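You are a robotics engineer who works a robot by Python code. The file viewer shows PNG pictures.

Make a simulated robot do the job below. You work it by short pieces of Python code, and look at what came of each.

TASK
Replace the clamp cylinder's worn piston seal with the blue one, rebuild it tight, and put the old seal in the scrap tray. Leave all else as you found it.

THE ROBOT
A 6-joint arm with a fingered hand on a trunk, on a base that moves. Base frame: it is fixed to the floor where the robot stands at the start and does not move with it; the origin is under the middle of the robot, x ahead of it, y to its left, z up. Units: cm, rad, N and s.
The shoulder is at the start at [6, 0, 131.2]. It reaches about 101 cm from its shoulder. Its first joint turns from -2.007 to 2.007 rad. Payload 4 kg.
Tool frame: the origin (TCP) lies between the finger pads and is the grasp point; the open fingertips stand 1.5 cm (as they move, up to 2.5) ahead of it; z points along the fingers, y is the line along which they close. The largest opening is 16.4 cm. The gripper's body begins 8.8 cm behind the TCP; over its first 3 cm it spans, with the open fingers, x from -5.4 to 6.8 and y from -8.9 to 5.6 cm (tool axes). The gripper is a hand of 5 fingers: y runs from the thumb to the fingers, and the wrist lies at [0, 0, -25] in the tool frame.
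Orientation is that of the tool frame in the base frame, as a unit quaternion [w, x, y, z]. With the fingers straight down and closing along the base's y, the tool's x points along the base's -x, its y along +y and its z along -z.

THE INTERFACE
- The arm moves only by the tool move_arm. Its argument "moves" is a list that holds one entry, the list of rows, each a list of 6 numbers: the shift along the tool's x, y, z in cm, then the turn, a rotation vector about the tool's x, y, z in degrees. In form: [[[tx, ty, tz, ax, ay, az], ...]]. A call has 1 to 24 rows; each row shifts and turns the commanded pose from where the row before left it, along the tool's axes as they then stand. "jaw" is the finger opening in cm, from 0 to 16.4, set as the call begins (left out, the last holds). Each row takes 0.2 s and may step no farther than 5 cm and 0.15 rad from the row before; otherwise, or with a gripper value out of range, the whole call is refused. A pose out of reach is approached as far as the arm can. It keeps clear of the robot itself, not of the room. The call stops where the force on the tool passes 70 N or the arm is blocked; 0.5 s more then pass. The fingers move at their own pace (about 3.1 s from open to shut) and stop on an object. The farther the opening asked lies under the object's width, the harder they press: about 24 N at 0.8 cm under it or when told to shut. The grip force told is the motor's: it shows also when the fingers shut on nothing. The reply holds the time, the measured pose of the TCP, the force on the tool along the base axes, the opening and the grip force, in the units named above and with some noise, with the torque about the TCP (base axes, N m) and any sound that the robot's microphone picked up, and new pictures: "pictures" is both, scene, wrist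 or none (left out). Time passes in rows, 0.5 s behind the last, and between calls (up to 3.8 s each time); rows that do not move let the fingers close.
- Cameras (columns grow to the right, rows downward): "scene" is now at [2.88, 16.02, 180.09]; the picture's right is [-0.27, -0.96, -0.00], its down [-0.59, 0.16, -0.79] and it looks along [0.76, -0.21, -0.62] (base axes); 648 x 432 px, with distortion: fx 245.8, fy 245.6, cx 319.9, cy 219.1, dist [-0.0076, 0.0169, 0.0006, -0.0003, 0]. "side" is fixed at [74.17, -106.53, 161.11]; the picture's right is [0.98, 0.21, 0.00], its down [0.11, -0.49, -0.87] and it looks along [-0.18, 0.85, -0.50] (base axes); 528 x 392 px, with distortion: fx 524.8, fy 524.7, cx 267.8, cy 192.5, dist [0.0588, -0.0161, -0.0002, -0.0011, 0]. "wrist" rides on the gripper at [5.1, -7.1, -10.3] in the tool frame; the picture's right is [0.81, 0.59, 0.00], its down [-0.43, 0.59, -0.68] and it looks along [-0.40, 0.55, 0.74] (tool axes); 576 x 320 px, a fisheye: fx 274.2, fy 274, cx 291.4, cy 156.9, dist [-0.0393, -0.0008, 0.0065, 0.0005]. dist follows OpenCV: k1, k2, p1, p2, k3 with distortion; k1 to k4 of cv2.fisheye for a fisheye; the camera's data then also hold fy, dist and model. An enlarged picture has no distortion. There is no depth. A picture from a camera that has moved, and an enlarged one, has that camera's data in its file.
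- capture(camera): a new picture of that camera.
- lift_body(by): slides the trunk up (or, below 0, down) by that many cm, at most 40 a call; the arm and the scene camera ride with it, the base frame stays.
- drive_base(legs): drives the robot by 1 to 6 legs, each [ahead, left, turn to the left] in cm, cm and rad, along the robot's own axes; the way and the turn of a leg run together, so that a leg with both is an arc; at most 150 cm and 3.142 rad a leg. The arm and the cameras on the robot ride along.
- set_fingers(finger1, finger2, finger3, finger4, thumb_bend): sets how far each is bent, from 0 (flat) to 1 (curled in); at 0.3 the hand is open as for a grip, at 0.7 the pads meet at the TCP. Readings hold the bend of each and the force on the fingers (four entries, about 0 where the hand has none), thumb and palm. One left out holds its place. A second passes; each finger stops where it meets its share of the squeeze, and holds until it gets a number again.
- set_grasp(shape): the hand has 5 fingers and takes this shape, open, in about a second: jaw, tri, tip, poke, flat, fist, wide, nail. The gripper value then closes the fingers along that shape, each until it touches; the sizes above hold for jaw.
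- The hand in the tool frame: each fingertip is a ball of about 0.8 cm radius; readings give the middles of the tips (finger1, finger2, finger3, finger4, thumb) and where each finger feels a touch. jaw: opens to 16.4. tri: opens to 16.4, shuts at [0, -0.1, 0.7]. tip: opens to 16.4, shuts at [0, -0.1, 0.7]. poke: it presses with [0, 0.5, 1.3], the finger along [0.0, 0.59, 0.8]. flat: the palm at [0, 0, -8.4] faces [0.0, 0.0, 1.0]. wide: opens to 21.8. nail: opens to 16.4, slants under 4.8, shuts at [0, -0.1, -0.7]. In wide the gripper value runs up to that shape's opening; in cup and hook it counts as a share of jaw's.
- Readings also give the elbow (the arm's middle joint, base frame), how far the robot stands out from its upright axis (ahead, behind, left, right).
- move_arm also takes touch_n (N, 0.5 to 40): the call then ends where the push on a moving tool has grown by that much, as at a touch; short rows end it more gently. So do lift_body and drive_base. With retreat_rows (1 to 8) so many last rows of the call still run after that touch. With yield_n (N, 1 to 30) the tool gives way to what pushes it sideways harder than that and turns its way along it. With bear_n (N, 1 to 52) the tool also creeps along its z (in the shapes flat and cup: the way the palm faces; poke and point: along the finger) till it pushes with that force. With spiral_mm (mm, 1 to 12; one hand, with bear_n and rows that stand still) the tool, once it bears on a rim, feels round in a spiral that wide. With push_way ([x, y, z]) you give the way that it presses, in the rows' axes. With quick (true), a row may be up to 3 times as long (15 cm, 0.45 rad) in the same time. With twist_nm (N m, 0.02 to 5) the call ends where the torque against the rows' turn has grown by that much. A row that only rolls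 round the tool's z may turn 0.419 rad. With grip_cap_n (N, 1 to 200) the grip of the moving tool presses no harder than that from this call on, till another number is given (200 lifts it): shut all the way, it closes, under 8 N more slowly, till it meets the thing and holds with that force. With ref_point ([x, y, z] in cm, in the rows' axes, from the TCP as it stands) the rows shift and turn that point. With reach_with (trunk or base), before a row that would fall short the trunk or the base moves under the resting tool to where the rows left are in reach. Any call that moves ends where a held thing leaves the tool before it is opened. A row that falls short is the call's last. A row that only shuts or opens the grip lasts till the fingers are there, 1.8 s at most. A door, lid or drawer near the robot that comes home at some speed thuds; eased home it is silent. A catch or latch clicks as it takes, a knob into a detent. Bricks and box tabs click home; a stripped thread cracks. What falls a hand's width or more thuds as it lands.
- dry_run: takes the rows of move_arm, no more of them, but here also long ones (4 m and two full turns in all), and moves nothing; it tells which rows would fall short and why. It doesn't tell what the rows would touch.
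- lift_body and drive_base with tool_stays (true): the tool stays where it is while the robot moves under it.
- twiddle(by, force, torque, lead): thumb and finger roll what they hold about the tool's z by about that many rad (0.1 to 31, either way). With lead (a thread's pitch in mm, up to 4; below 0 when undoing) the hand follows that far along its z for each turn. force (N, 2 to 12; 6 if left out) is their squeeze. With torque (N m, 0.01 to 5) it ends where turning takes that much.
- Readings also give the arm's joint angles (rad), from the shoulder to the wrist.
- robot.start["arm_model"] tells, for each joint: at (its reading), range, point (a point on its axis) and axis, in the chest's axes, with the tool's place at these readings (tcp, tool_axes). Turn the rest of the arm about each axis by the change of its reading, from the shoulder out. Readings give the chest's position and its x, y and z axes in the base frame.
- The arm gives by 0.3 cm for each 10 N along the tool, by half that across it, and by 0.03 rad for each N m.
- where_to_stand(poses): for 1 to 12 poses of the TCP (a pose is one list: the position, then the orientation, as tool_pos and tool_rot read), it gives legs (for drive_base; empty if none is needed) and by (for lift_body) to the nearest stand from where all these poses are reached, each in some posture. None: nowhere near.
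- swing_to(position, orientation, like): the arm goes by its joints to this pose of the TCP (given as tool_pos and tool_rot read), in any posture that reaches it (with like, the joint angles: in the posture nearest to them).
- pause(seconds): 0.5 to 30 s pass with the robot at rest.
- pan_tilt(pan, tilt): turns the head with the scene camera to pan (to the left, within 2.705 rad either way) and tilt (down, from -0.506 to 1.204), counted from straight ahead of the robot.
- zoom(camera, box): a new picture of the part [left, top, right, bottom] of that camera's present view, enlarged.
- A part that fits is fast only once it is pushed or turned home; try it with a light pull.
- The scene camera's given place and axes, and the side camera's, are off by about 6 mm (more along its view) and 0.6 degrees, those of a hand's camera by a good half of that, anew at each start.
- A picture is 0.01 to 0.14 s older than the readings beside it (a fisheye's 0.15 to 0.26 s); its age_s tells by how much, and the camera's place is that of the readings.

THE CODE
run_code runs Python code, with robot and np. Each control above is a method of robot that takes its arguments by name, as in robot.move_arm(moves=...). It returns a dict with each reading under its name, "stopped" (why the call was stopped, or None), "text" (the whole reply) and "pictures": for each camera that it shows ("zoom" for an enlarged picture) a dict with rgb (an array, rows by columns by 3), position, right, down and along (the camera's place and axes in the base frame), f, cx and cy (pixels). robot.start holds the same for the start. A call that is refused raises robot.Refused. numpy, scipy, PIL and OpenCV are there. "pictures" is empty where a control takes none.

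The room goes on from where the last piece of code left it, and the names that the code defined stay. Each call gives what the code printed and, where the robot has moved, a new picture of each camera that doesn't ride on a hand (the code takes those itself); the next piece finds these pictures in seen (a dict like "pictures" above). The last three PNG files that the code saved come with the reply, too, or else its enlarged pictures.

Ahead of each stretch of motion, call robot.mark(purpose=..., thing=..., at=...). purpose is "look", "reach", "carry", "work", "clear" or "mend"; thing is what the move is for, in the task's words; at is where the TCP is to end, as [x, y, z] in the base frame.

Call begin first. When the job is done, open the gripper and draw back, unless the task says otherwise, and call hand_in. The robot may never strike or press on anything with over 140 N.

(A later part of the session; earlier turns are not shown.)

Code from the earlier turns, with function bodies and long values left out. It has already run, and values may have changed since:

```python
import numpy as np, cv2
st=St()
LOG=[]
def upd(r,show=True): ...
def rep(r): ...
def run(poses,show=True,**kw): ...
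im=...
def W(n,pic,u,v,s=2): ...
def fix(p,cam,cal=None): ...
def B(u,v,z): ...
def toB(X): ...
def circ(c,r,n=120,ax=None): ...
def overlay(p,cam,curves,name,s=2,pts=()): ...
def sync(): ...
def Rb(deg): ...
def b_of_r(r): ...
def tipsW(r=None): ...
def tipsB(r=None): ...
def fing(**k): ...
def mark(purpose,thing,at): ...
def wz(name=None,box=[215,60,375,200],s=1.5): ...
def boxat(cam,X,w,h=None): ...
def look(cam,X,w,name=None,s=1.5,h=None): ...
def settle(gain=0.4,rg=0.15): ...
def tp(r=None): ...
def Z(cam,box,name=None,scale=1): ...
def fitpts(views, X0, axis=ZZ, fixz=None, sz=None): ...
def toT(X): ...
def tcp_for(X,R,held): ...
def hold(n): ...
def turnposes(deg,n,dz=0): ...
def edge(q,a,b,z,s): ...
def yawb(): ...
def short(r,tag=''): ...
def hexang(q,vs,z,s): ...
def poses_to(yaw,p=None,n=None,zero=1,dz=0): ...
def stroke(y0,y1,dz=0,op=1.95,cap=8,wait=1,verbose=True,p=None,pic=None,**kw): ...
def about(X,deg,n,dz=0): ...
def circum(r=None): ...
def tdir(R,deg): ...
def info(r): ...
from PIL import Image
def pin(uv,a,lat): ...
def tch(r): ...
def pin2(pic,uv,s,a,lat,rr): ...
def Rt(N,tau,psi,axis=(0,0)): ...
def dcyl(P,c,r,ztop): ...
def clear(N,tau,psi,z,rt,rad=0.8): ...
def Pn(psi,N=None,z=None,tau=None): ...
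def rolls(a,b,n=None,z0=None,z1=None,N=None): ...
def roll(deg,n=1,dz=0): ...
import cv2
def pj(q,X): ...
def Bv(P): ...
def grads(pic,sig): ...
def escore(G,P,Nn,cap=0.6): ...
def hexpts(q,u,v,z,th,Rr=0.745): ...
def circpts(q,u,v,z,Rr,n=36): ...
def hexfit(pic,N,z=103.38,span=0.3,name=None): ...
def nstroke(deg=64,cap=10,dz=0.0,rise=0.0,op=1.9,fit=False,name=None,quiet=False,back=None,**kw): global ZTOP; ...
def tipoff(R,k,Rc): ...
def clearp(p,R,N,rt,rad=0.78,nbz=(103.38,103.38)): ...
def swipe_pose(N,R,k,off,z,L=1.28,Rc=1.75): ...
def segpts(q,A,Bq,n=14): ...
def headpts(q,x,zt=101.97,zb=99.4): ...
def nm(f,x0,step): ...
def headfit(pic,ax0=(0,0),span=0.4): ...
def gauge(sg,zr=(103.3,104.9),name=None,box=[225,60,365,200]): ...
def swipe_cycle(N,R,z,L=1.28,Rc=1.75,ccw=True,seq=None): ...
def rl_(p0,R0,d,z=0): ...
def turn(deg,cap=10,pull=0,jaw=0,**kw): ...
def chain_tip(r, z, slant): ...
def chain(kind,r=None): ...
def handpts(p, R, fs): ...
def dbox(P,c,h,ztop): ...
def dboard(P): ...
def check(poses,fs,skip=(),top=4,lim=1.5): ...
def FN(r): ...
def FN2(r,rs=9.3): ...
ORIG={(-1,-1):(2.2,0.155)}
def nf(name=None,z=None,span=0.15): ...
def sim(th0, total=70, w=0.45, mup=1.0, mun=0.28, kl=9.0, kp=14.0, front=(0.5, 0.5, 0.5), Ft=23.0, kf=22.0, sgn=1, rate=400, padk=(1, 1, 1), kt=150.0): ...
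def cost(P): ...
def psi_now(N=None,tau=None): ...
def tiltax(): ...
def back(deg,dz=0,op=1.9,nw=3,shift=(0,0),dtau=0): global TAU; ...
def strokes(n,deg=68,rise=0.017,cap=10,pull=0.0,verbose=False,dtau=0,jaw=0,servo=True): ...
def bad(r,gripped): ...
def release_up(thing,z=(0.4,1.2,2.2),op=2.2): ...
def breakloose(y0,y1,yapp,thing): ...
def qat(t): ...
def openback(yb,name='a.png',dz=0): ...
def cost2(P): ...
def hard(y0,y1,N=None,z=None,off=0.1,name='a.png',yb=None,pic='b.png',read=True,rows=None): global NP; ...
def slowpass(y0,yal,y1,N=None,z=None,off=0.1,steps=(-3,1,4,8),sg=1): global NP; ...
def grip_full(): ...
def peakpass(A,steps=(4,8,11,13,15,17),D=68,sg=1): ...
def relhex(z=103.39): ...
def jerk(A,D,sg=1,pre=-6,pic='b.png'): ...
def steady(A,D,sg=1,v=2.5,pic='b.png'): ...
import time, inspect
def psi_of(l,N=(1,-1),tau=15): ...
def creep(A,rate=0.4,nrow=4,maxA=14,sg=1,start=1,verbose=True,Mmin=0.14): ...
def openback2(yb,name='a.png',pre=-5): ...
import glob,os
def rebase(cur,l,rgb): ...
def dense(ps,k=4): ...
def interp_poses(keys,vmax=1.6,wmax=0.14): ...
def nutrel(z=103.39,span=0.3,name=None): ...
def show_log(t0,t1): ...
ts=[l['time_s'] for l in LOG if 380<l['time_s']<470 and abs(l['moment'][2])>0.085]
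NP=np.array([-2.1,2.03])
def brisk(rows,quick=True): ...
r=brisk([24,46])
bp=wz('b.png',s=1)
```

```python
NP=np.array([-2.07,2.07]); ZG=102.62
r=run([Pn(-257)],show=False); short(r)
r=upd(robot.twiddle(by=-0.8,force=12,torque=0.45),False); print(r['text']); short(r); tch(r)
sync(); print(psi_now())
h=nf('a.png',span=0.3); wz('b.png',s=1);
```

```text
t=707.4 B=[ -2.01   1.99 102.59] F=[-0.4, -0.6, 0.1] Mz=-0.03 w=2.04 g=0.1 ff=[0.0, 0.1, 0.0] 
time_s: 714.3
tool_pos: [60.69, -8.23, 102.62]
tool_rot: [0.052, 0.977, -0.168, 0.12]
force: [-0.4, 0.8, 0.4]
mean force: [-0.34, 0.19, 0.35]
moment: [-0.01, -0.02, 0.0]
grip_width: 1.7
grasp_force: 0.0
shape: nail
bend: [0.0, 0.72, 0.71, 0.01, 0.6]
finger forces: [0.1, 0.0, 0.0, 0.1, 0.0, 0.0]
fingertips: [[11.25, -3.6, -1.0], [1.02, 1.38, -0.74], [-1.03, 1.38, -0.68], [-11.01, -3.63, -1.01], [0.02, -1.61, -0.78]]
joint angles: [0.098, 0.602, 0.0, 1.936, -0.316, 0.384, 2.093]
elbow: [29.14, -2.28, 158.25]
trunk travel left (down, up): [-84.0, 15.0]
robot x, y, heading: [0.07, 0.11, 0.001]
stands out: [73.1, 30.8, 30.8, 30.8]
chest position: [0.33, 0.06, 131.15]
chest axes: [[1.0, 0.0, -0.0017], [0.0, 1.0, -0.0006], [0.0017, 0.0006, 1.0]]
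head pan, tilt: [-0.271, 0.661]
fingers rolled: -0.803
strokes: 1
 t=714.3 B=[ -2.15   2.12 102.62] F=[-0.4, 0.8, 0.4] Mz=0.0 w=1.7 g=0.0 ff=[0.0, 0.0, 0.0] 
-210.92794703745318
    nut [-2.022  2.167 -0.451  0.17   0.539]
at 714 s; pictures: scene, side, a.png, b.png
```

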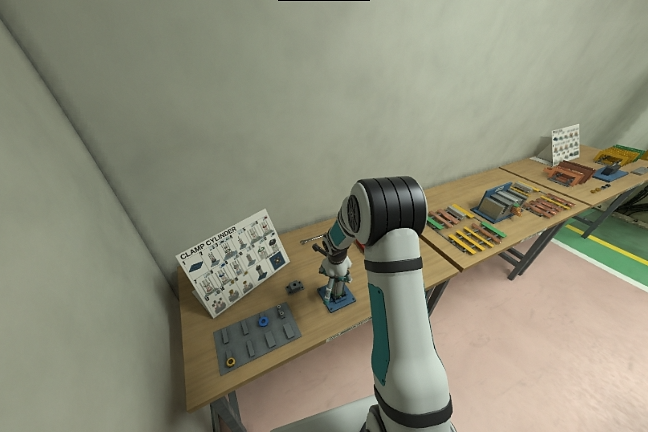

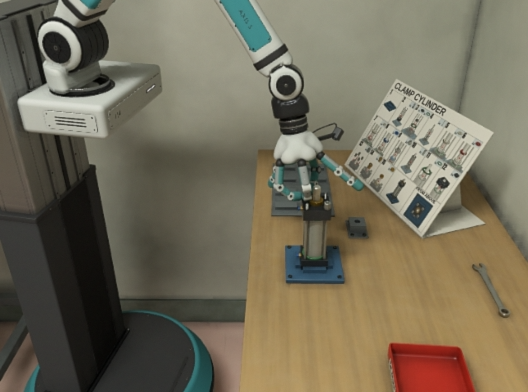

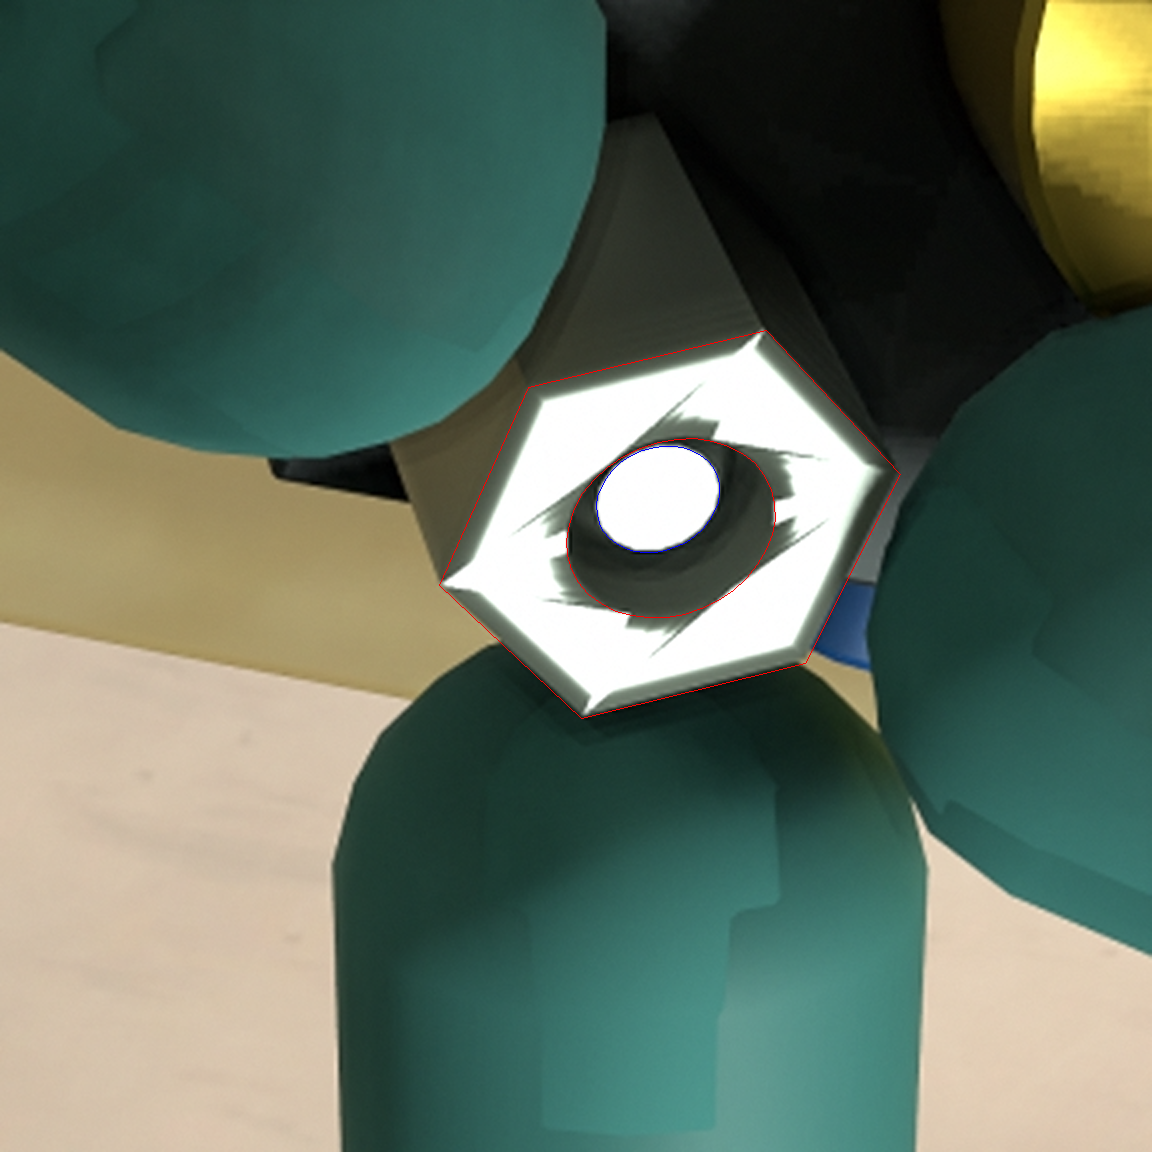

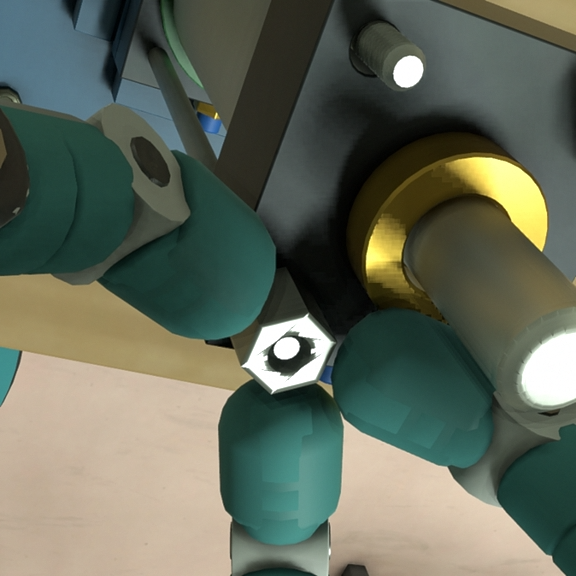

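```python
l=[x for x in LOG if abs(x['time_s']-265.3)<0.05][0]; tch(l)
print([np.round(x,2) for x in chain('nail',1.8)], robot.start['arm_model'] if False else '')
N3=np.array([2.16,-2.05]); N4=np.array([-2.08,2.08])
def rollrows(p,R,deg):
    n=int(np.ceil(abs(deg)/23.9)); return [rl_(p,R,deg*(k+1)/n) for k in range(n)]
keys=[Pn(-218,N4,103.2),Pn(-222,N4,104.6),Pn(-218,N4,106.0,13),(B(-1.1,1.2,107.0),Rt((-1,1),7,-213))]
ps_=interp_poses(keys); ps_+=rollrows(*ps_[-1],119)
sv_=st.cp,st.cR; st.cp,st.cR=ps_[-1]
ps_+=interp_poses([(B(1.2,-1.1,107.0),Rt((1,-1),8,-90)),Pn(-87,N3,106.0,14),Pn(-87,N3,104.4,15)]); st.cp,st.cR=sv_
c=check(dense(ps_),FN(1.8),skip=('stud+1-1','stud-1+1'),top=6); print(len(ps_))
assert c>0.02
mark('reach','hex nut',B(*N3,102.65))
r=run(ps_,show=False,jaw=2.0); short(r); tch(r)
NP=N3.copy(); TAU=15; ZG=102.66
pic=Z('wrist',[240,105,340,195],None,1); print(hexfit(pic,NP,103.39,span=0.3,name='a.png'))
```

```text
|2: F9.7 r1.20 l0.09 z-0.77 (in0.63 lat0.09 dn0.16) |3: F15.6 r1.35 l0.21 z-0.67 (in0.35 lat-0.16 dn0.34) |5: F42.2 r1.19 l0.02 z-0.72 (in0.49 lat-0.16 dn0.49)
[array([ 4.6 , -8.95]), array([ 5.87, -3.68]), array([ 3.76, -0.96]), array([ 1.8 , -0.75])] 
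  clear: [('nut-1+1', 0.22, 'f2', 0), ('bush', 0.33, 'f2', 0), ('stud-1-1', 0.46, 'f2', 0), ('rod', 0.57, 'f2', 0), ('head', 0.81, 'f5', 0), ('nut+1-1', 0.89, 'f3', 63)]
16
 t=718.1 B=[  2.2   -1.99 104.56] F=[-0.1, -0.4, -0.6] Mz=0.0 w=1.98 g=0.0 ff=[0.0, 0.0, 0.0] 
[  2.031  -2.126 -23.453   0.165   0.465]
at 718 s; pictures: scene, side, a.png
```

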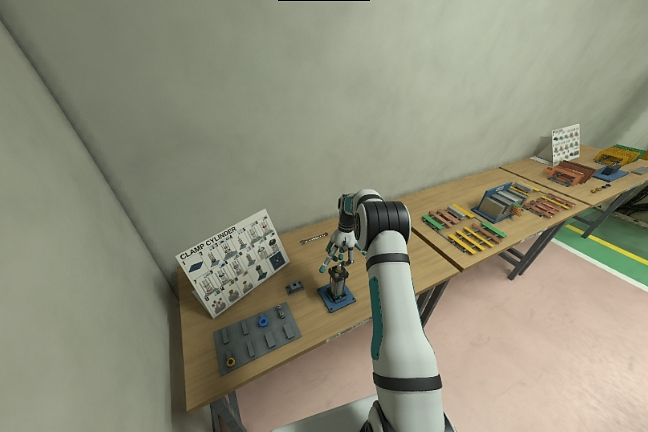

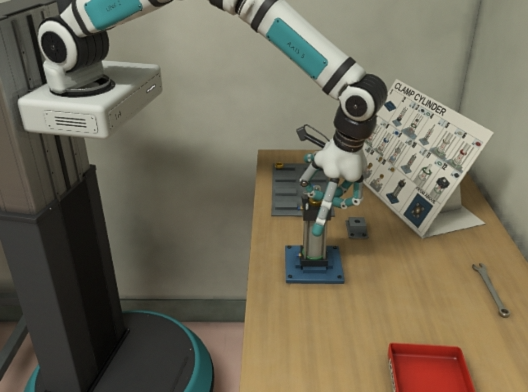

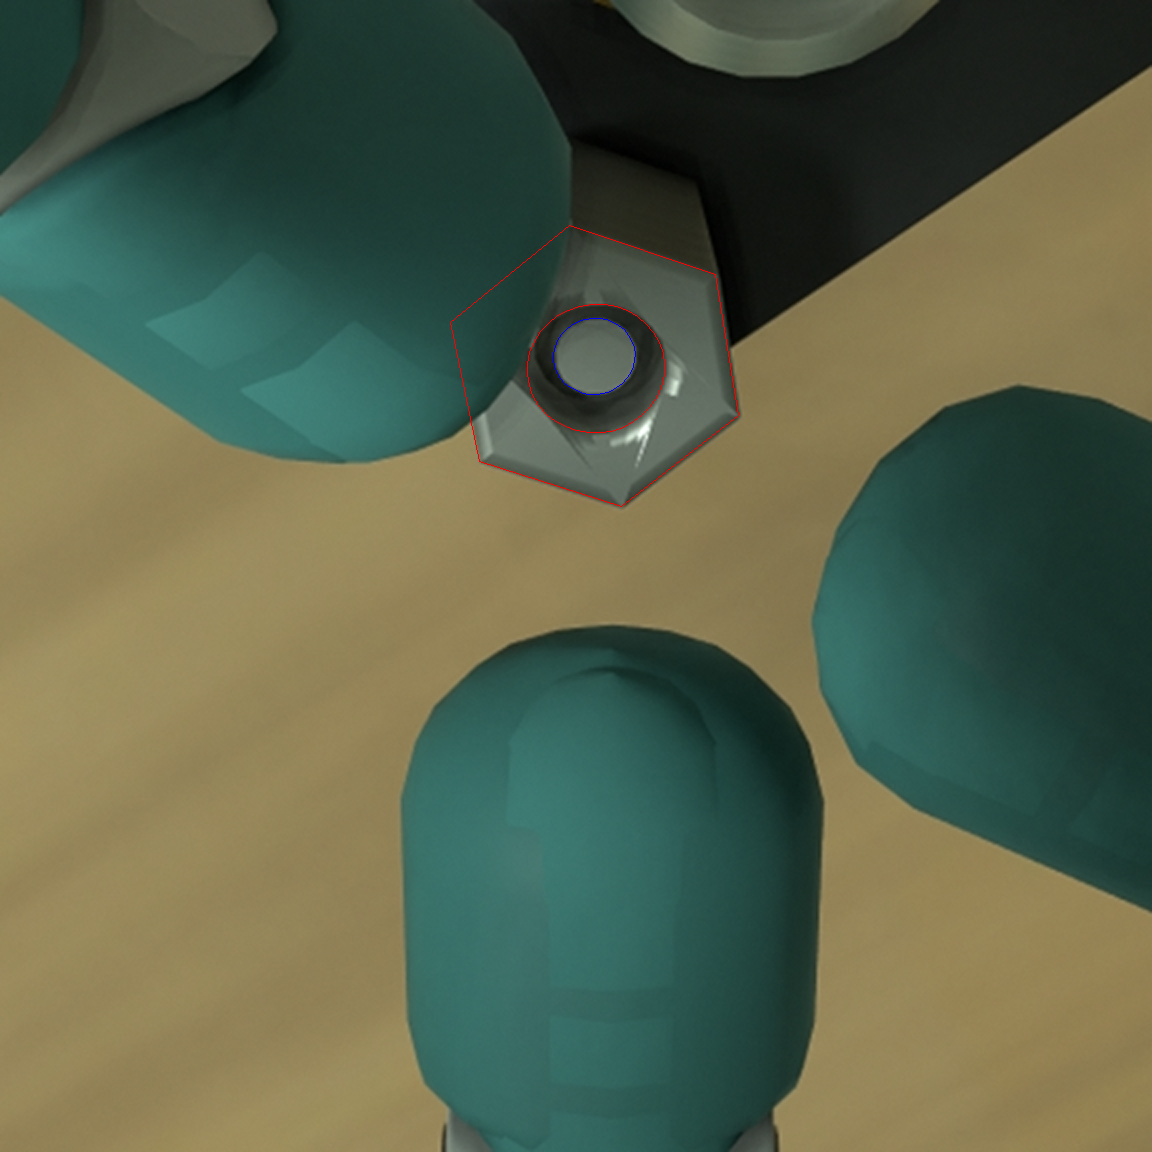

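```python
NP=np.array([2.13,-2.12]); ZG=102.7
r=run([Pn(-91,z=103.6),Pn(-96,z=103.0),Pn(-100,z=ZG)],show=False,touch_n=3); short(r); tch(r)
h=nutrel()
```

```text
t=719.3 B=[  2.25  -2.12 102.8 ] F=[0.2, 0.1, -0.2] Mz=0.01 w=1.98 g=0.1 ff=[0.0, 0.1, 0.0] 
   nut [  2.272  -2.024 -24.354   0.17    0.522] tcp(pic) [  2.24  -2.12 102.74] tcp(read) [  2.25  -2.12 102.8 ] cmd [  2.13  -2.12 102.7 ]
at 719 s; pictures: scene, side, 889_zoom.png
```

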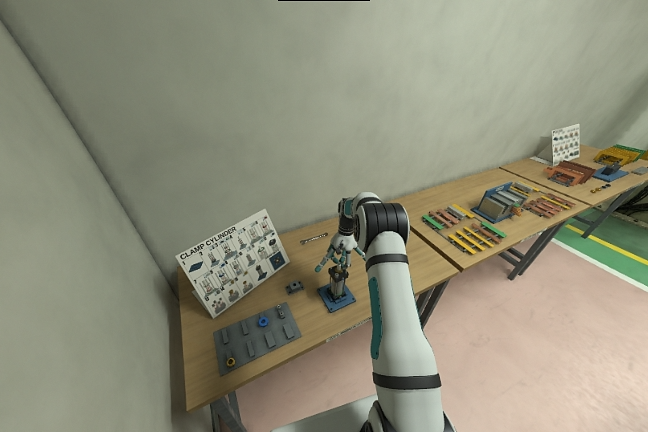

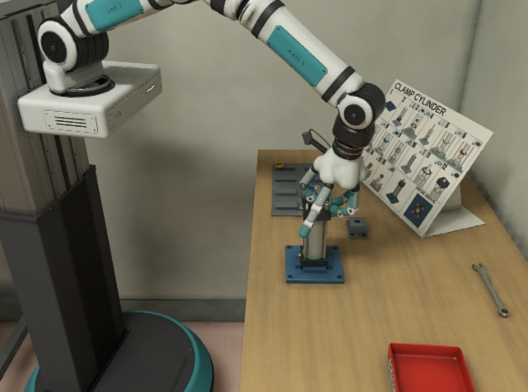

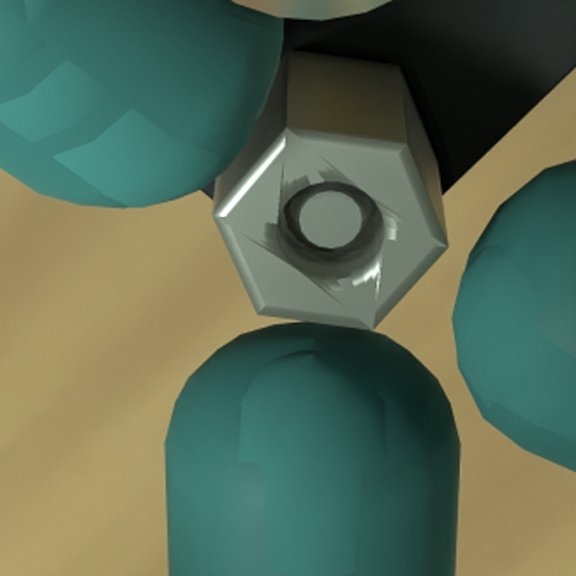

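```python
NP=np.array([2.17,-2.03]); ZG=102.64
mark('work','hex nut',B(*NP,ZG))
r=run([Pn(-101)],show=False); short(r); tch(r)
r=creep(16.6,rate=1.7,nrow=3,maxA=24,start=6,Mmin=0.12)
bp=wz('b.png',s=1)
print(psi_now()); print(hexfit(bp,NP,103.39,span=0.3))
```

```text
t=720.0 B=[  2.29  -2.   102.7 ] F=[-0.5, 0.2, -0.3] Mz=-0.01 w=1.98 g=0.1 ff=[0.0, 0.1, 0.1] 
wound t=724.0 B=[  2.31  -2.   102.7 ] F=[0.8, -2.4, 2.4] Mz=-0.15 w=0.96 g=24.0 ff=[11.6, 17.5, 22.1] 
      |2: F11.6 r1.13 l0.15 z-0.70 (in0.41 lat-0.12 dn0.60) |3: F17.5 r1.30 l0.35 z-0.71 (in0.59 lat-0.36 dn0.71) |5: F22.1 r1.31 l-0.01 z-0.77 (in0.49 lat0.01 dn-0.12)
11.1 t=724.9 B=[  2.31  -2.02 102.69] F=[2.9, -2.6, 2.8] Mz=-0.18 w=0.93 g=24.0 ff=[14.2, 16.2, 23.1] 
16.2 t=725.8 B=[  2.33  -2.04 102.73] F=[3.1, -1.6, 0.8] Mz=-0.09 w=0.94 g=24.2 ff=[16.3, 14.3, 21.4] 
21.3 t=726.9 B=[  2.34  -1.98 102.75] F=[3.0, -3.2, 1.5] Mz=-0.04 w=0.87 g=24.0 ff=[17.3, 11.8, 21.3] 
      |2: F17.3 r1.42 l0.02 z-0.76 (in0.65 lat-0.02 dn0.29) |3: F11.8 r0.95 l-0.05 z-0.84 (in0.41 lat-0.10 dn0.51) |5: F21.3 r1.27 l-0.09 z-0.71 (in0.37 lat0.33 dn0.50)
-63.09999999999998
[  2.075  -1.883 -18.721   0.19    0.456]
at 727 s; pictures: scene, side, b.png
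```

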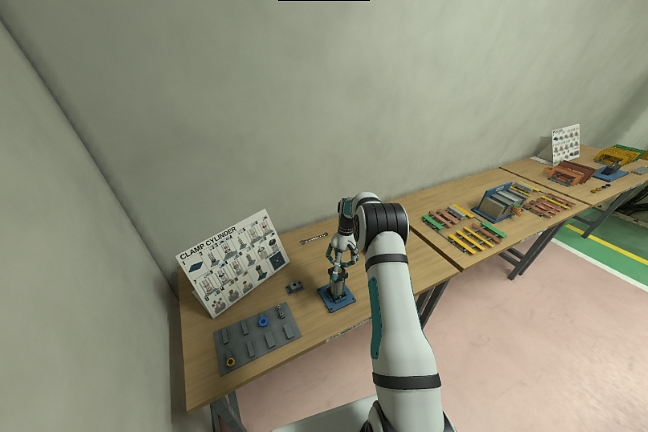

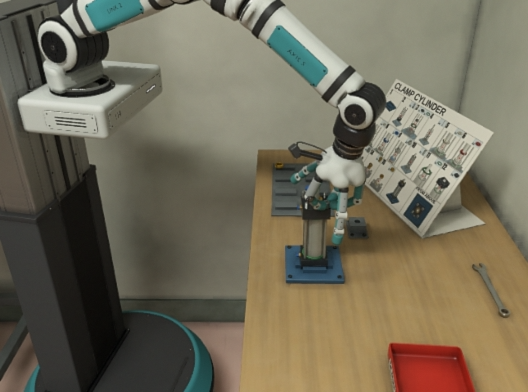

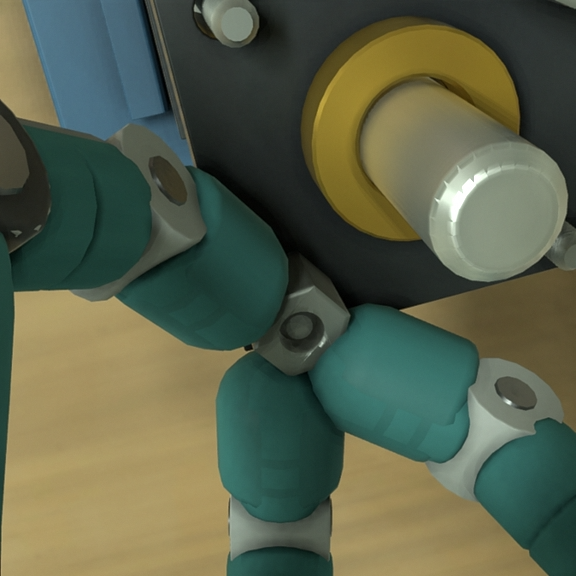

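```python
h=openback(-101,name=None)
al=(h[2]+120+101)%60-101
print('alignment',al)
r=creep(al+101,rate=1.7,nrow=3,maxA=-24-al-4,start=6,Mmin=0.1)
bp=wz('b.png',s=1)
print(psi_now()); print(hexfit(bp,NP,103.39,span=0.3))
```

```text
t=729.6 B=[  2.3   -1.9  102.68] F=[-0.7, 0.8, 0.5] Mz=0.0 w=1.99 g=0.0 ff=[0.0, 0.1, 0.1] 
    nut [  2.282  -2.119 -25.356   0.17    0.491]
alignment -85.356
wound t=732.8 B=[  2.31  -1.91 102.56] F=[-1.5, -0.9, 0.0] Mz=-0.12 w=0.98 g=23.8 ff=[10.1, 12.0, 18.1] 
      |2: F10.1 r1.23 l0.13 z-0.78 (in0.55 lat-0.01 dn0.36) |3: F12.0 r1.32 l0.30 z-0.84 (in0.58 lat-0.39 dn0.81) |5: F18.1 r1.30 l-0.04 z-0.71 (in0.48 lat0.07 dn-0.05)
      |2: F10.1 r1.23 l0.13 z-0.78 (in0.55 lat-0.01 dn0.36) |3: F12.0 r1.32 l0.30 z-0.84 (in0.58 lat-0.39 dn0.81) |5: F18.1 r1.30 l-0.04 z-0.71 (in0.48 lat0.07 dn-0.05)
-79.356
[  2.201  -2.143 -23.807   0.17    0.445]
at 733 s; pictures: scene, side, b.png
```

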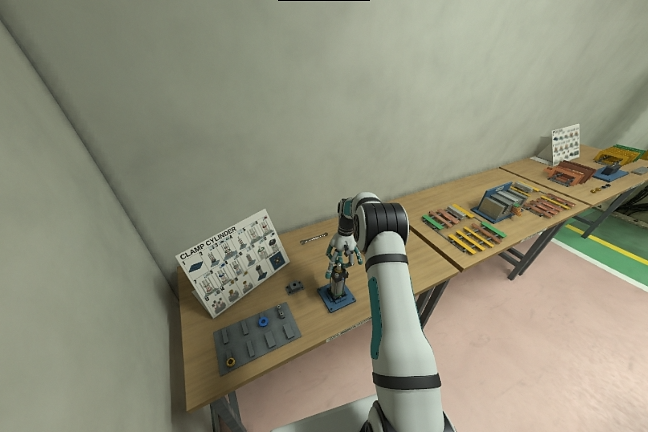

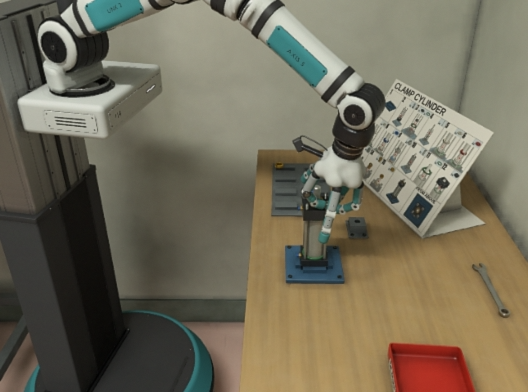

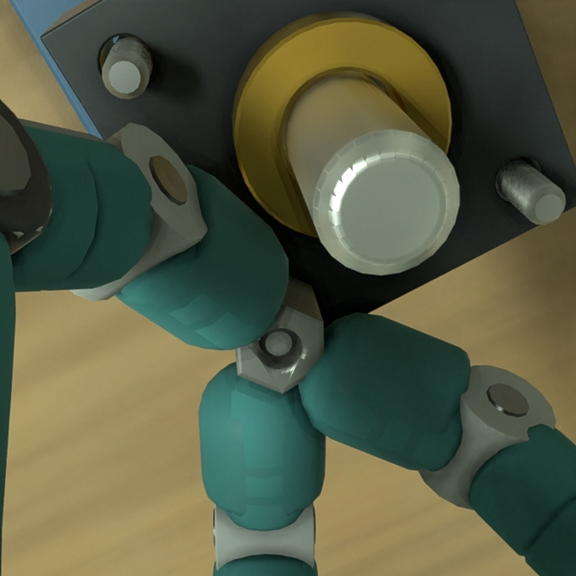

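```python
p0,R0=st.cp.copy(),st.cR.copy()
for k in range(3):
    r=run([rl_(p0,R0,4*k+x) for x in (1.3,2.7,4)],show=False); short(r,str(6+4*(k+1))); 
    if r['stopped'] or np.hypot(*r['force'][:2])>4.3 or abs(r['force'][2])>3.5: break
tch(r); bp=wz('b.png',s=1)
r=run(hold(1),jaw=2.0,show=False); short(r)
print(psi_now()); print(hexfit(bp,NP,103.39,span=0.3)); relhex()
```

```text
10 t=733.9 B=[  2.31  -1.91 102.56] F=[-1.1, -1.4, -0.2] Mz=-0.16 w=0.92 g=23.7 ff=[11.6, 13.9, 21.5] 
14 t=734.7 B=[  2.31  -1.91 102.56] F=[-1.0, -1.3, 0.1] Mz=-0.17 w=0.92 g=24.1 ff=[12.0, 14.9, 22.8] 
18 t=735.7 B=[  2.31  -1.94 102.55] F=[-1.2, -1.7, 1.1] Mz=-0.14 w=0.92 g=24.2 ff=[14.3, 14.1, 22.9] 
      |2: F14.3 r1.21 l0.14 z-0.81 (in0.53 lat0.05 dn0.16) |3: F14.1 r1.27 l0.08 z-0.83 (in0.58 lat0.02 dn0.60) |5: F22.9 r1.30 l-0.04 z-0.71 (in0.52 lat0.01 dn0.10)
 t=737.2 B=[  2.28  -1.89 102.61] F=[-0.6, -0.9, -1.4] Mz=-0.02 w=1.98 g=0.1 ff=[0.0, 0.1, 0.0] 
-67.356
[  2.147  -2.108 -22.002   0.19    0.433]
   hex rel. head -25.6 head [ 0.08 -0.01  0.14] 0.07 nut [  2.247  -2.012 -23.08    0.175   0.504]
at 737 s; pictures: scene, side, b.png
```

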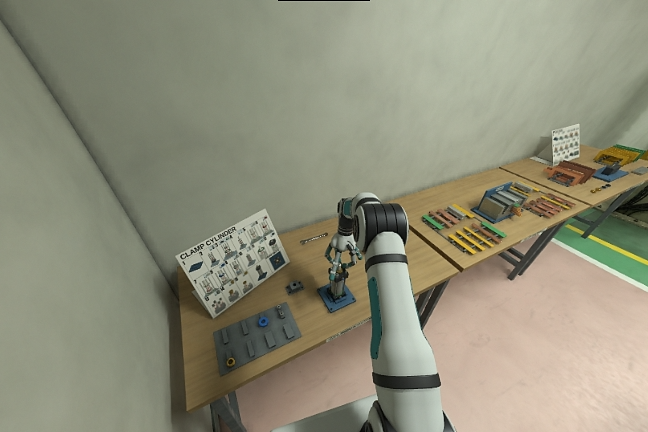

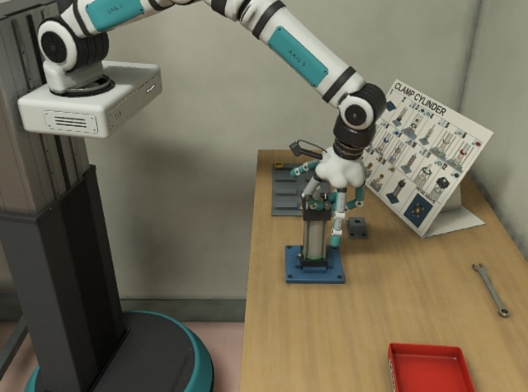

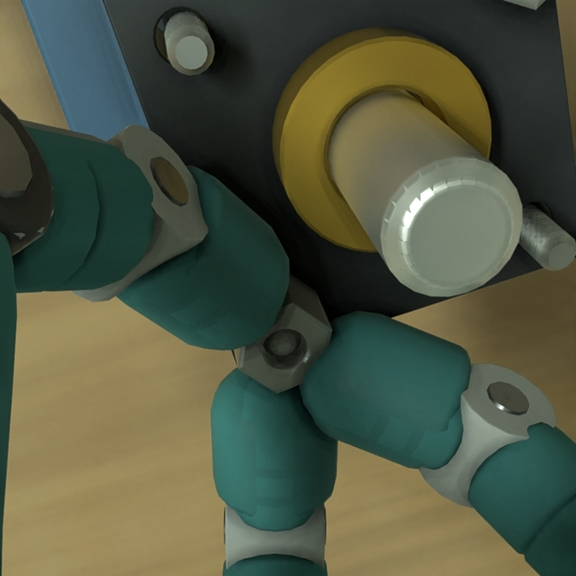

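```python
def crow(hexd,s0,kn=80,kr=100,mp=0.7,mn=0.3,mr=0.7,Ln=0.8,T0=1.0,slope=0.0025,h=0.27,Dmax=42,nst=84,Nmax=90):
    # thumb frame: origin nail front, x backward along the link, +y toward the nut. Cylinder frame: rod at 0, nut at 135 deg.
    Nc=3.05*np.array([-1,1])/2**.5
    def rot(a): return np.array([[np.cos(a),-np.sin(a)],[np.sin(a),np.cos(a)]])
    def hexcl(p,c,a):
        d=p-c; an=a+np.radians(30+60*np.arange(6)); n=np.c_[np.cos(an),np.sin(an)]; s=n@d-0.65; i=int(np.argmax(s)); t=np.array([-n[i,1],n[i,0]]); l=d@t
        if s[i]<=0 or abs(l)<=0.375: return s[i],n[i],c+n[i]*0.65+t*l
        q=c+n[i]*0.65+t*np.sign(l)*0.375; v=p-q; L=np.linalg.norm(v); return L,v/L,q
    def contacts(Q,th,phi):
        c=Q+rot(-th)@Nc; a=np.radians(hexd)+phi-th; out={}
        x=np.clip(Q[0],0.5,2.6); v=Q-[x,0]; L=np.linalg.norm(v); pen=1.6-L
        if pen>0: out['rod']=(kr*pen,v/L,Q-v/L*0.8,mr,0)
        p=np.array([np.clip(c[0]+0.3,0.5,2.6) if c[0]>0.2 else 0.5,0]); d,n,q=hexcl(p,c,a); D=np.hypot(d,h); pen=0.8-D
        if pen>0 and d>0: out['pad']=(kn*pen*d/D,-n,q,mp,1)
        for j,p in enumerate((np.array([0,0.47]),np.array([Ln,0.47]))):
            d,n,q=hexcl(p,c,a)
            if d<0: out['n%d'%j]=(-800*d,-n,q,mn,1)
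        for k in range(6):
            q=c+0.75*np.array([np.cos(a+k*np.pi/3),np.sin(a+k*np.pi/3)])
            if 0<q[0]<Ln and abs(q[1])<0.47:
                if 0.47-q[1]<q[0]: out['c%d'%k]=(800*(0.47-q[1]),np.array([0,1.]),q,mn,1)
                else: out['c%d'%k]=(800*q[0],np.array([-1.,0]),q,mn,1)
        return c,out
    Q=np.array([s0,-1.6]); th=np.radians(50)
    while not [k for k in contacts(Q,th,0)[1] if k!='rod']:
        th-=0.004
        if th<-0.6: return None
    th0=th; phi=0; ft={}; res=[]; kt=300
    for i in range(1,nst+1):
        for it in range(45):
            dth=-np.radians(Dmax/nst)/10 if it<10 else 0
            c,cs=contacts(Q,th,phi); F=np.zeros(2); M=0; Mw=0
            for k,(N,n,q,mu,on) in cs.items():
                t=np.array([-n[1],n[0]]); f=np.clip(ft.get(k,0),-mu*N,mu*N); ft[k]=f; fv=N*n+f*t; F+=fv; Mw+=q[0]*fv[1]-q[1]*fv[0]
                if on: r_=q-c; M+=r_[0]*fv[1]-r_[1]*fv[0]
            for k in list(ft):
                if k not in cs: del ft[k]
            dQ=F/2200; T=100*max(T0-slope*np.degrees(phi),0.015); dphi=max(M-T,0)/900
            for k,(N,n,q,mu,on) in cs.items():
                t=np.array([-n[1],n[0]]); r_=q-Q; v=dQ-dth*np.array([-r_[1],r_[0]])
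                if on: r_=q-c; v=v+dphi*np.array([-r_[1],r_[0]])
                ft[k]=ft.get(k,0)-kt*(v@t)
            Q=Q+dQ; th+=dth; phi+=dphi
        Nr=cs['rod'][0] if 'rod' in cs else 0
        res.append((np.degrees(th),Q[0],Q[1],Nr,M/100,Mw/100,np.degrees(phi)))
        if Nr>Nmax: break
    return np.array(res),np.degrees(th0)
t0=time.time()
for hexd in (35,-2):
  for s0 in (0.6,0.9,1.2,1.5,1.8):
    o=crow(hexd,s0,nst=42)
    if o is None: print(hexd,s0,None); continue
    R_,th0=o; j=np.argmax(R_[:,4])
    print(hexd,s0,'th0 %.0f'%th0,'peak',R_[j].round(2),'end',R_[-1].round(2))
print(time.time()-t0)
```

```text
35 0.6 th0 50 peak [49.    0.61 -1.59  1.06  0.    0.    0.  ] end [ 8.    0.63 -1.6   0.    0.   -0.    0.  ]
35 0.9 th0 50 peak [10.    1.22 -1.54  6.17  0.03 -0.05  0.  ] end [ 8.    1.25 -1.54  6.34  0.03 -0.05  0.  ]
35 1.2 th0 50 peak [ 8.    1.55 -1.4  20.3   0.06 -0.27  0.  ] end [ 8.    1.55 -1.4  20.3   0.06 -0.27  0.  ]
35 1.5 th0 50 peak [ 8.    1.89 -1.26 33.71  0.07 -0.69  0.  ] end [ 8.    1.89 -1.26 33.71  0.07 -0.69  0.  ]
35 1.8 th0 50 peak [ 8.    2.18 -1.24 35.8   0.05 -0.72  0.  ] end [ 8.    2.18 -1.24 35.8   0.05 -0.72  0.  ]
-2 0.6 None
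-2 0.9 th0 34 peak [22.42  0.98 -1.59  0.62  0.   -0.    0.  ] end [-7.58  0.99 -1.6   0.    0.   -0.    0.  ]
-2 1.2 th0 34 peak [11.42  1.5  -1.37 23.41  0.07 -0.38  0.  ] end [-7.58  1.65 -1.52  7.68  0.05 -0.09  0.  ]
-2 1.5 th0 34 peak [-7.58  2.1  -0.81 79.19  0.38 -1.67  0.  ] end [-7.58  2.1  -0.81 79.19  0.38 -1.67  0.  ]
-2 1.8 th0 34 peak [ 1.42  2.31 -1.1  49.61  0.31 -1.07  0.  ] end [-7.58  2.44 -0.79 81.13  0.29 -1.93  0.  ]
3.728752851486206
at 737 s; pictures: none, as the robot has not moved
```

```python
src=inspect.getsource(crow)
src=src.replace("""th=np.radians(50)
    while not [k for k in contacts(Q,th,0)[1] if k!='rod']:
        th-=0.004
        if th<-0.6: return None
""","""th=np.radians(TH0)
""").replace("Nmax=90","Nmax=90,TH0=26")
exec(src.replace('def crow','def crow2'))
for hexd in (35,-2):
  for s0 in (1.0,1.2,1.4,1.6,1.8,2.0):
    R_,th0=crow2(hexd,s0,nst=52,Dmax=52)
    print(hexd,s0,' '.join(f"{x[0]:.0f}:{x[3]:.0f}N/{x[4]:.2f}" for x in R_[1::5]))
```

```text
35 1.0 24:3N/0.01 19:4N/0.02 14:6N/0.03 9:6N/0.03 4:6N/0.03 -1:3N/0.01 -6:0N/0.00 -11:0N/0.00 -16:0N/0.00 -21:0N/0.00 -26:0N/0.00
35 1.2 24:5N/0.02 19:7N/0.03 14:9N/0.05 9:14N/0.07 4:20N/0.10 -1:25N/0.14 -6:11N/0.06 -11:0N/0.00 -16:0N/0.00 -21:0N/0.00 -26:0N/0.00
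35 1.4 24:5N/0.02 19:9N/0.03 14:15N/0.03 9:23N/0.05 4:30N/0.08 -1:38N/0.14 -6:44N/0.22 -11:24N/0.09 -16:0N/0.00 -21:0N/0.00 -26:0N/0.00
35 1.6 24:5N/0.02 19:10N/0.03 14:19N/0.03 9:31N/0.05 4:41N/0.02 -1:49N/0.07 -6:58N/0.15 -11:65N/0.26 -16:71N/0.41 -21:5N/0.01 -26:0N/0.00
35 1.8 24:5N/0.02 19:10N/0.03 14:19N/0.03 9:33N/0.05 4:48N/0.09 -1:64N/0.17 -6:82N/0.27
35 2.0 24:5N/0.02 19:10N/0.03 14:19N/0.03 9:33N/0.05 4:48N/0.08 -1:64N/0.16 -6:81N/0.25
-2 1.0 24:2N/-0.00 19:1N/0.00 14:0N/0.00 9:0N/0.00 4:0N/0.00 -1:0N/0.00 -6:0N/0.00 -11:0N/0.00 -16:0N/0.00 -21:0N/0.00 -26:0N/0.00
-2 1.2 24:7N/-0.00 19:8N/0.00 14:12N/-0.01 9:13N/0.01 4:12N/0.03 -1:9N/0.05 -6:6N/0.04 -11:2N/0.02 -16:0N/0.00 -21:0N/0.00 -26:0N/0.00
-2 1.4 24:9N/0.01 19:13N/0.03 14:18N/0.03 9:29N/0.09 4:43N/0.19 -1:25N/0.07 -6:12N/0.07 -11:6N/0.05 -16:0N/0.00 -21:0N/0.00 -26:0N/0.00
-2 1.6 24:9N/0.01 19:14N/0.04 14:19N/0.08 9:30N/0.12 4:43N/0.18 -1:58N/0.25 -6:74N/0.35 -11:91N/0.46
-2 1.8 24:9N/0.01 19:14N/0.04 14:19N/0.08 9:30N/0.16 4:43N/0.25 -1:58N/0.28 -6:75N/0.30 -11:93N/0.37
-2 2.0 24:9N/0.01 19:14N/0.04 14:19N/0.08 9:30N/0.16 4:42N/0.26 -1:58N/0.27 -6:76N/0.20
at 737 s; pictures: none, as the robot has not moved
```

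```python
found=[]
def scan(n,v,d=0):
    if isinstance(v,dict):
        if 'rgb' in v and 'position' in v: found.append((n,v)); return
        if d<2:
            for k,x in list(v.items())[:50]: scan(f'{n}[{k!r}]',x,d+1)
    elif isinstance(v,(list,tuple)) and d<2 and len(v)<60:
        for k,x in enumerate(v): scan(f'{n}[{k}]',x,d+1)
for n,v in list(globals().items()):
    if n not in ('found','LOG'): scan(n,v)
for n,v in found: print(n,v['rgb'].shape,np.round(v['position'],1),round(v['f']),v.get('cam'))
print(os.getcwd(),sorted(os.listdir('.'))[:80])
```

```text
seen['scene'] (432, 648, 3) [  3.2  16.2 180.1] 246 None
seen['side'] (392, 528, 3) [  74.2 -106.5  161.1] 525 None
a (393, 528, 3) [  74.2 -106.5  161.1] 2442 side
b (436, 648, 3) [  3.1  16.2 180.1] 2895 scene
w['pictures']['wrist'] (320, 576, 3) [ 26.9 -43.7 117.5] 274 None
S['pictures']['scene'] (432, 648, 3) [  2.9  16.  180.1] 246 None
S['pictures']['wrist'] (320, 576, 3) [ 26.9 -43.7 117.5] 274 None
S['pictures']['side'] (392, 528, 3) [  74.2 -106.5  161.1] 525 None
q (576, 576, 3) [ 62.4 -19.6 113. ] 908 wrist
LAST['wrist'] (576, 576, 3) [ 59.6 -12.7 114.5] 2149 wrist
LAST['side'] (393, 528, 3) [  74.2 -106.5  161.1] 2442 side
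LAST['scene'] (436, 648, 3) [  3.1  16.2 180.1] 669 scene
pw (576, 576, 3) [ 65.7   1.3 113.9] 908 wrist
pc (436, 648, 3) [  3.1  16.2 180.1] 3618 scene
qw (576, 576, 3) [ 60.8  -8.6 115.4] 908 wrist
qs (393, 528, 3) [  74.  -106.8  161.5] 4578 side
p2 (576, 576, 3) [ 61.6 -15.4 114. ] 2149 wrist
p3 (436, 648, 3) [  3.1  16.2 180.1] 3927 scene
p4 (393, 528, 3) [  74.2 -106.5  161.1] 6880 side
q1 (576, 576, 3) [ 58.5  -0.9 113.7] 908 wrist
qo (576, 576, 3) [ 63.5 -15.9 114.8] 908 wrist
q2 (576, 576, 3) [ 61.7 -15.4 114.7] 2149 wrist
qc (436, 648, 3) [  3.1  16.1 179.9] 3927 scene
c2 (576, 576, 3) [ 60.5 -17.2 113.9] 2149 wrist
c1 (576, 576, 3) [ 60.6 -17.  113.6] 2149 wrist
cw (576, 576, 3) [ 60.7  -8.6 114.7] 908 wrist
cur (576, 576, 3) [ 61.   -8.1 114.8] 908 wrist
bp (576, 576, 3) [ 59.6 -12.8 114.4] 908 wrist
pic (576, 576, 3) [ 60.1 -10.  116.5] 1537 wrist
/workdir/runs/start0 ['.link', '.mark', '.new', '.shown', 'a.png', 'b.png', 'c.png', 'now.json', 'p.png', 'pics', 'printed.txt', 'scene.png', 'side.png', 'z1.png', 'z2.png', 'z3.png']
at 737 s; pictures: none, as the robot has not moved
```

```python
fs=sorted(os.listdir('pics'),key=lambda s:int(''.join(c for c in s.split('_')[0] if c.isdigit()) or 0)); print(len(fs),fs[:6],fs[-4:])
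im=Image.open('pics/'+[f for f in fs if 'zoom' in f][-1]); print(im.info)
```

```text
1186 ['000_scene.png', '000_wrist.json', '000_scene.json', '000_wrist.png', '000_side.json', '000_side.png'] ['912_scene.json', '912_scene.png', '912_side.json', '912_side.png']
Traceback (most recent call last):
  File "code178", line 2, in <module>
    im=Image.open('pics/'+[f for f in fs if 'zoom' in f][-1]); print(im.info)
PIL.UnidentifiedImageError: cannot identify image file 'pics/911_zoom.json'
at 737 s; pictures: none, as the robot has not moved
```

```python
import json
print(open('pics/911_zoom.json').read())
IDX=[]
for f in fs:
    if f.endswith('_zoom.json'):
        d=json.load(open('pics/'+f)); n=int(f.split('_')[0]); p=np.array(d['position'])
        cam='side' if p[1]<-90 else 'scene' if p[2]>170 else 'wrist'; IDX.append((n,cam,d))
def loadpic(n):
    e=[x for x in IDX if x[0]==n][0]; d={k:(np.array(v) if isinstance(v,list) else v) for k,v in e[2].items()}
    d['rgb']=np.array(Image.open(f'pics/{n:03d}_zoom.png').convert('RGB')); d['cam']=e[1]; d['s']=1; return d
out=[]
for n,cam,d in IDX:
    if cam=='side':
        q=loadpic(n); uv=pj(fix(q,'side'),Bv([0,0,101]))[0]; uv2=pj(fix(q,'side'),Bv([0,0,88]))[0]; H,W=q['rgb'].shape[:2]
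        if 0<uv[0]<W and 0<uv[1]<H: out.append((n,round(d['f']),bool(uv2[1]<H)))
print(out)
```

```text
{"position": [59.65, -12.69, 114.46], "right": [0.0469, 0.9893, 0.1379], "down": [0.8675, -0.1087, 0.4855], "along": [0.4953, 0.0968, -0.8633], "f": 2148.8, "cx": 298.9, "cy": 343.3, "age_s": 0.19}
[(3, 1182, False), (4, 1529, True), (11, 3435, False), (17, 3435, False), (22, 1529, True), (30, 1149, False), (42, 3154, False), (75, 3962, False), (86, 3962, False), (90, 3962, False), (96, 3962, False), (133, 3962, False), (143, 1625, True), (148, 1625, True), (162, 3962, False), (170, 3962, False), (177, 3962, False), (188, 3962, False), (194, 6880, False), (212, 4578, False), (225, 4578, False), (248, 1852, True), (255, 4578, False), (263, 4578, False), (269, 4578, False), (277, 3962, False), (287, 3962, False), (295, 4578, False), (299, 1625, True), (312, 4578, False), (322, 4624, False), (335, 5552, False), (341, 6303, False), (351, 6303, False), (355, 6861, False), (363, 8301, False), (547, 6861, False), (655, 8301, False), (763, 3967, True), (780, 8301, False)]
at 737 s; pictures: none, as the robot has not moved
```

```python
def warp(q,X,w,h,px=0.012):
    # resample a picture on a plane through X, facing the camera
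    f=fix(q,q['cam']); al=Bv(X)-np.array(f['position']); al/=np.linalg.norm(al); r_=np.cross(al,[0,0,1]); r_/=np.linalg.norm(r_); d_=np.cross(al,r_)
    xs=np.arange(-w/2,w/2,px); ys=np.arange(-h/2,h/2,px); G=Bv(X)+xs[None,:,None]*r_+ys[:,None,None]*d_
    uv=pj(f,G.reshape(-1,3)).reshape(len(ys),len(xs),2).astype(np.float32)
    return cv2.remap(q['rgb'],uv[...,0],uv[...,1],cv2.INTER_CUBIC)
now=look('side',B(0,0,101),12,None)
ims=[warp(q,[0,0,101.3],8,9.5,0.018) for q in (loadpic(11),loadpic(42),loadpic(177),loadpic(763),now)]
ims.append(warp(loadpic(547),[0,0,101.3],8,9.5,0.018))
Image.fromarray(np.vstack([np.hstack(ims[:3]),np.hstack(ims[3:])])).save('a.png')
```

```text
at 737 s; pictures: a.png
```

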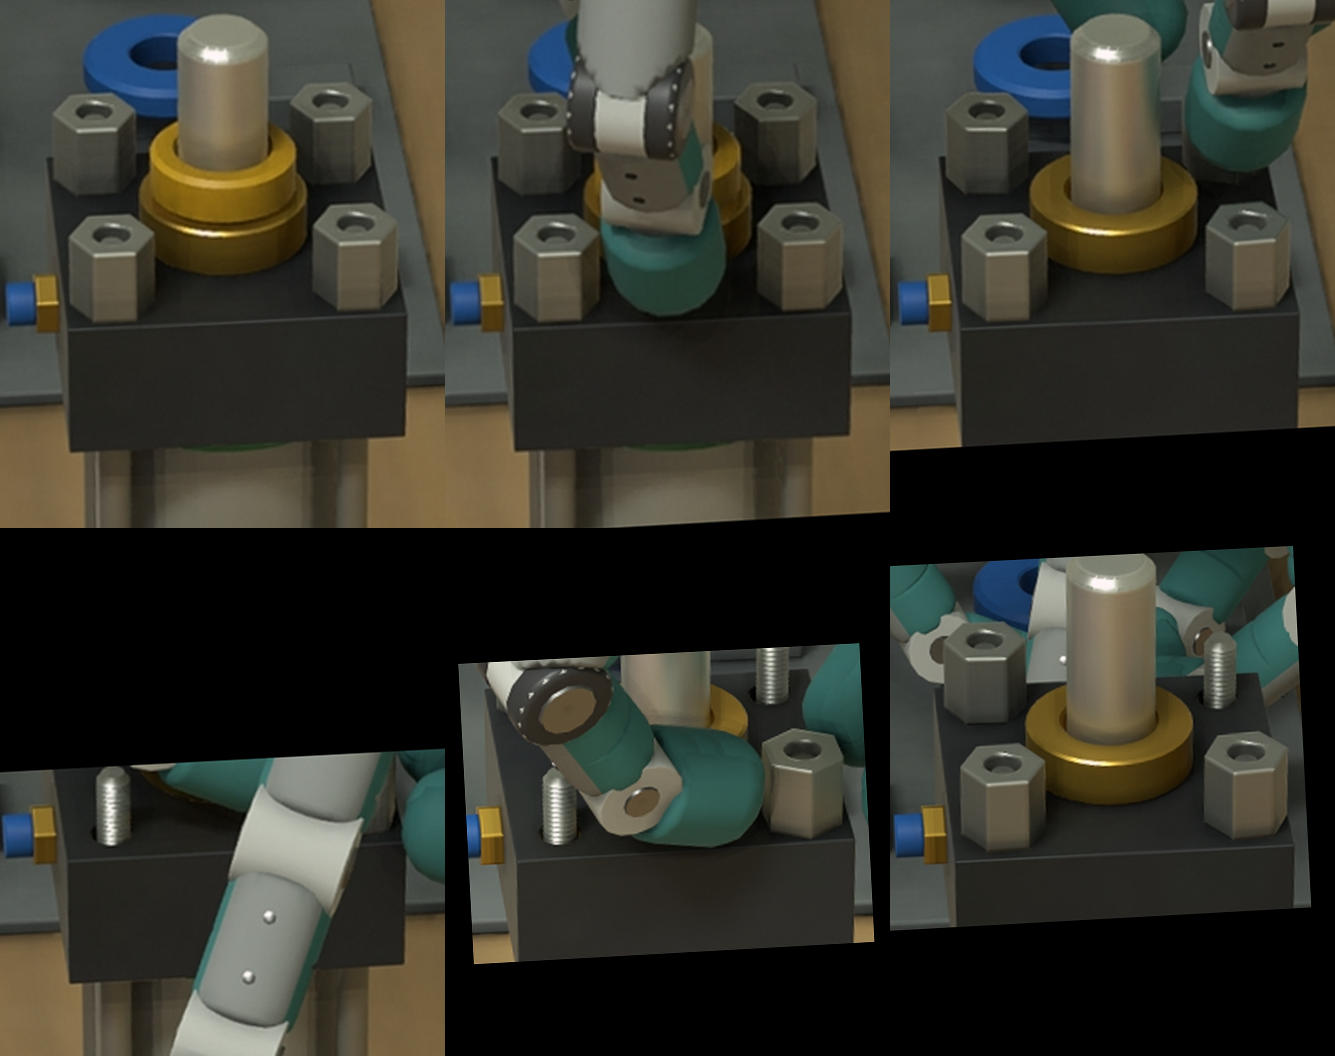

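```python
def hist(N,lo,hi,z=103.38):
    for n,cam,d in IDX:
        if cam!='wrist' or not lo<=n<=hi: continue
        q=loadpic(n); f=fix(q,'wrist'); uv=pj(f,Bv([N[0],N[1],z]))[0]; H,W=q['rgb'].shape[:2]
        dist=np.linalg.norm(Bv([N[0],N[1],z])-f['position'])
        if 60<uv[0]<W-60 and 60<uv[1]<H-60 and dist<19:
            h=hexfit(q,N,z,span=0.3)
            if h[4]>0.25: print(n,h,end=' | ')
    print()
t0=time.time(); hist((2.2,2.25),90,345); print(time.time()-t0)
```

```text
118 [ 2.31   2.271 -0.483  0.855  0.484] | 124 [2.173 2.223 0.978 0.84  0.324] | 175 [  2.104   2.191 -19.469   0.16    0.505] | 210 [  2.127   2.007 -10.012   0.15    0.489] | 216 [  2.127   2.033 -11.787   0.16    0.415] | 223 [ 2.568  1.909 -0.547  0.57   0.261] | 228 [2.268 2.317 1.859 0.155 0.547] | 231 [2.269 2.328 1.926 0.16  0.487] | 236 [2.231 2.147 6.468 0.17  0.44 ] | 239 [ 2.138  2.131 -1.125  0.165  0.456] | 242 [ 2.081  1.964 -2.176  0.165  0.445] | 244 [ 2.066  1.942 -2.769  0.145  0.519] | 249 [ 2.08   1.964 -2.069  0.17   0.45 ] | 253 [ 2.443  1.871 -1.985  0.895  0.272] | 261 [ 2.42   2.028 21.734  0.465  0.304] | 267 [  2.25    2.151 -17.609   0.175   0.497] | 275 [  2.159   2.335 -15.623   0.165   0.478] | 285 [  2.225   2.135 -16.869   0.19    0.516] | 304 [  2.192   2.116 -18.911   0.215   0.531] | 310 [  2.251   2.166 -25.352   0.215   0.6  ] | 314 [  2.253   2.166 -25.594   0.22    0.6  ] | 317 [  2.05   2.1  -27.     0.16   0.6 ] | 320 [ 2.292  2.03  -4.347  0.72   0.28 ] | 
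22.951940536499023
at 737 s; pictures: none, as the robot has not moved
```

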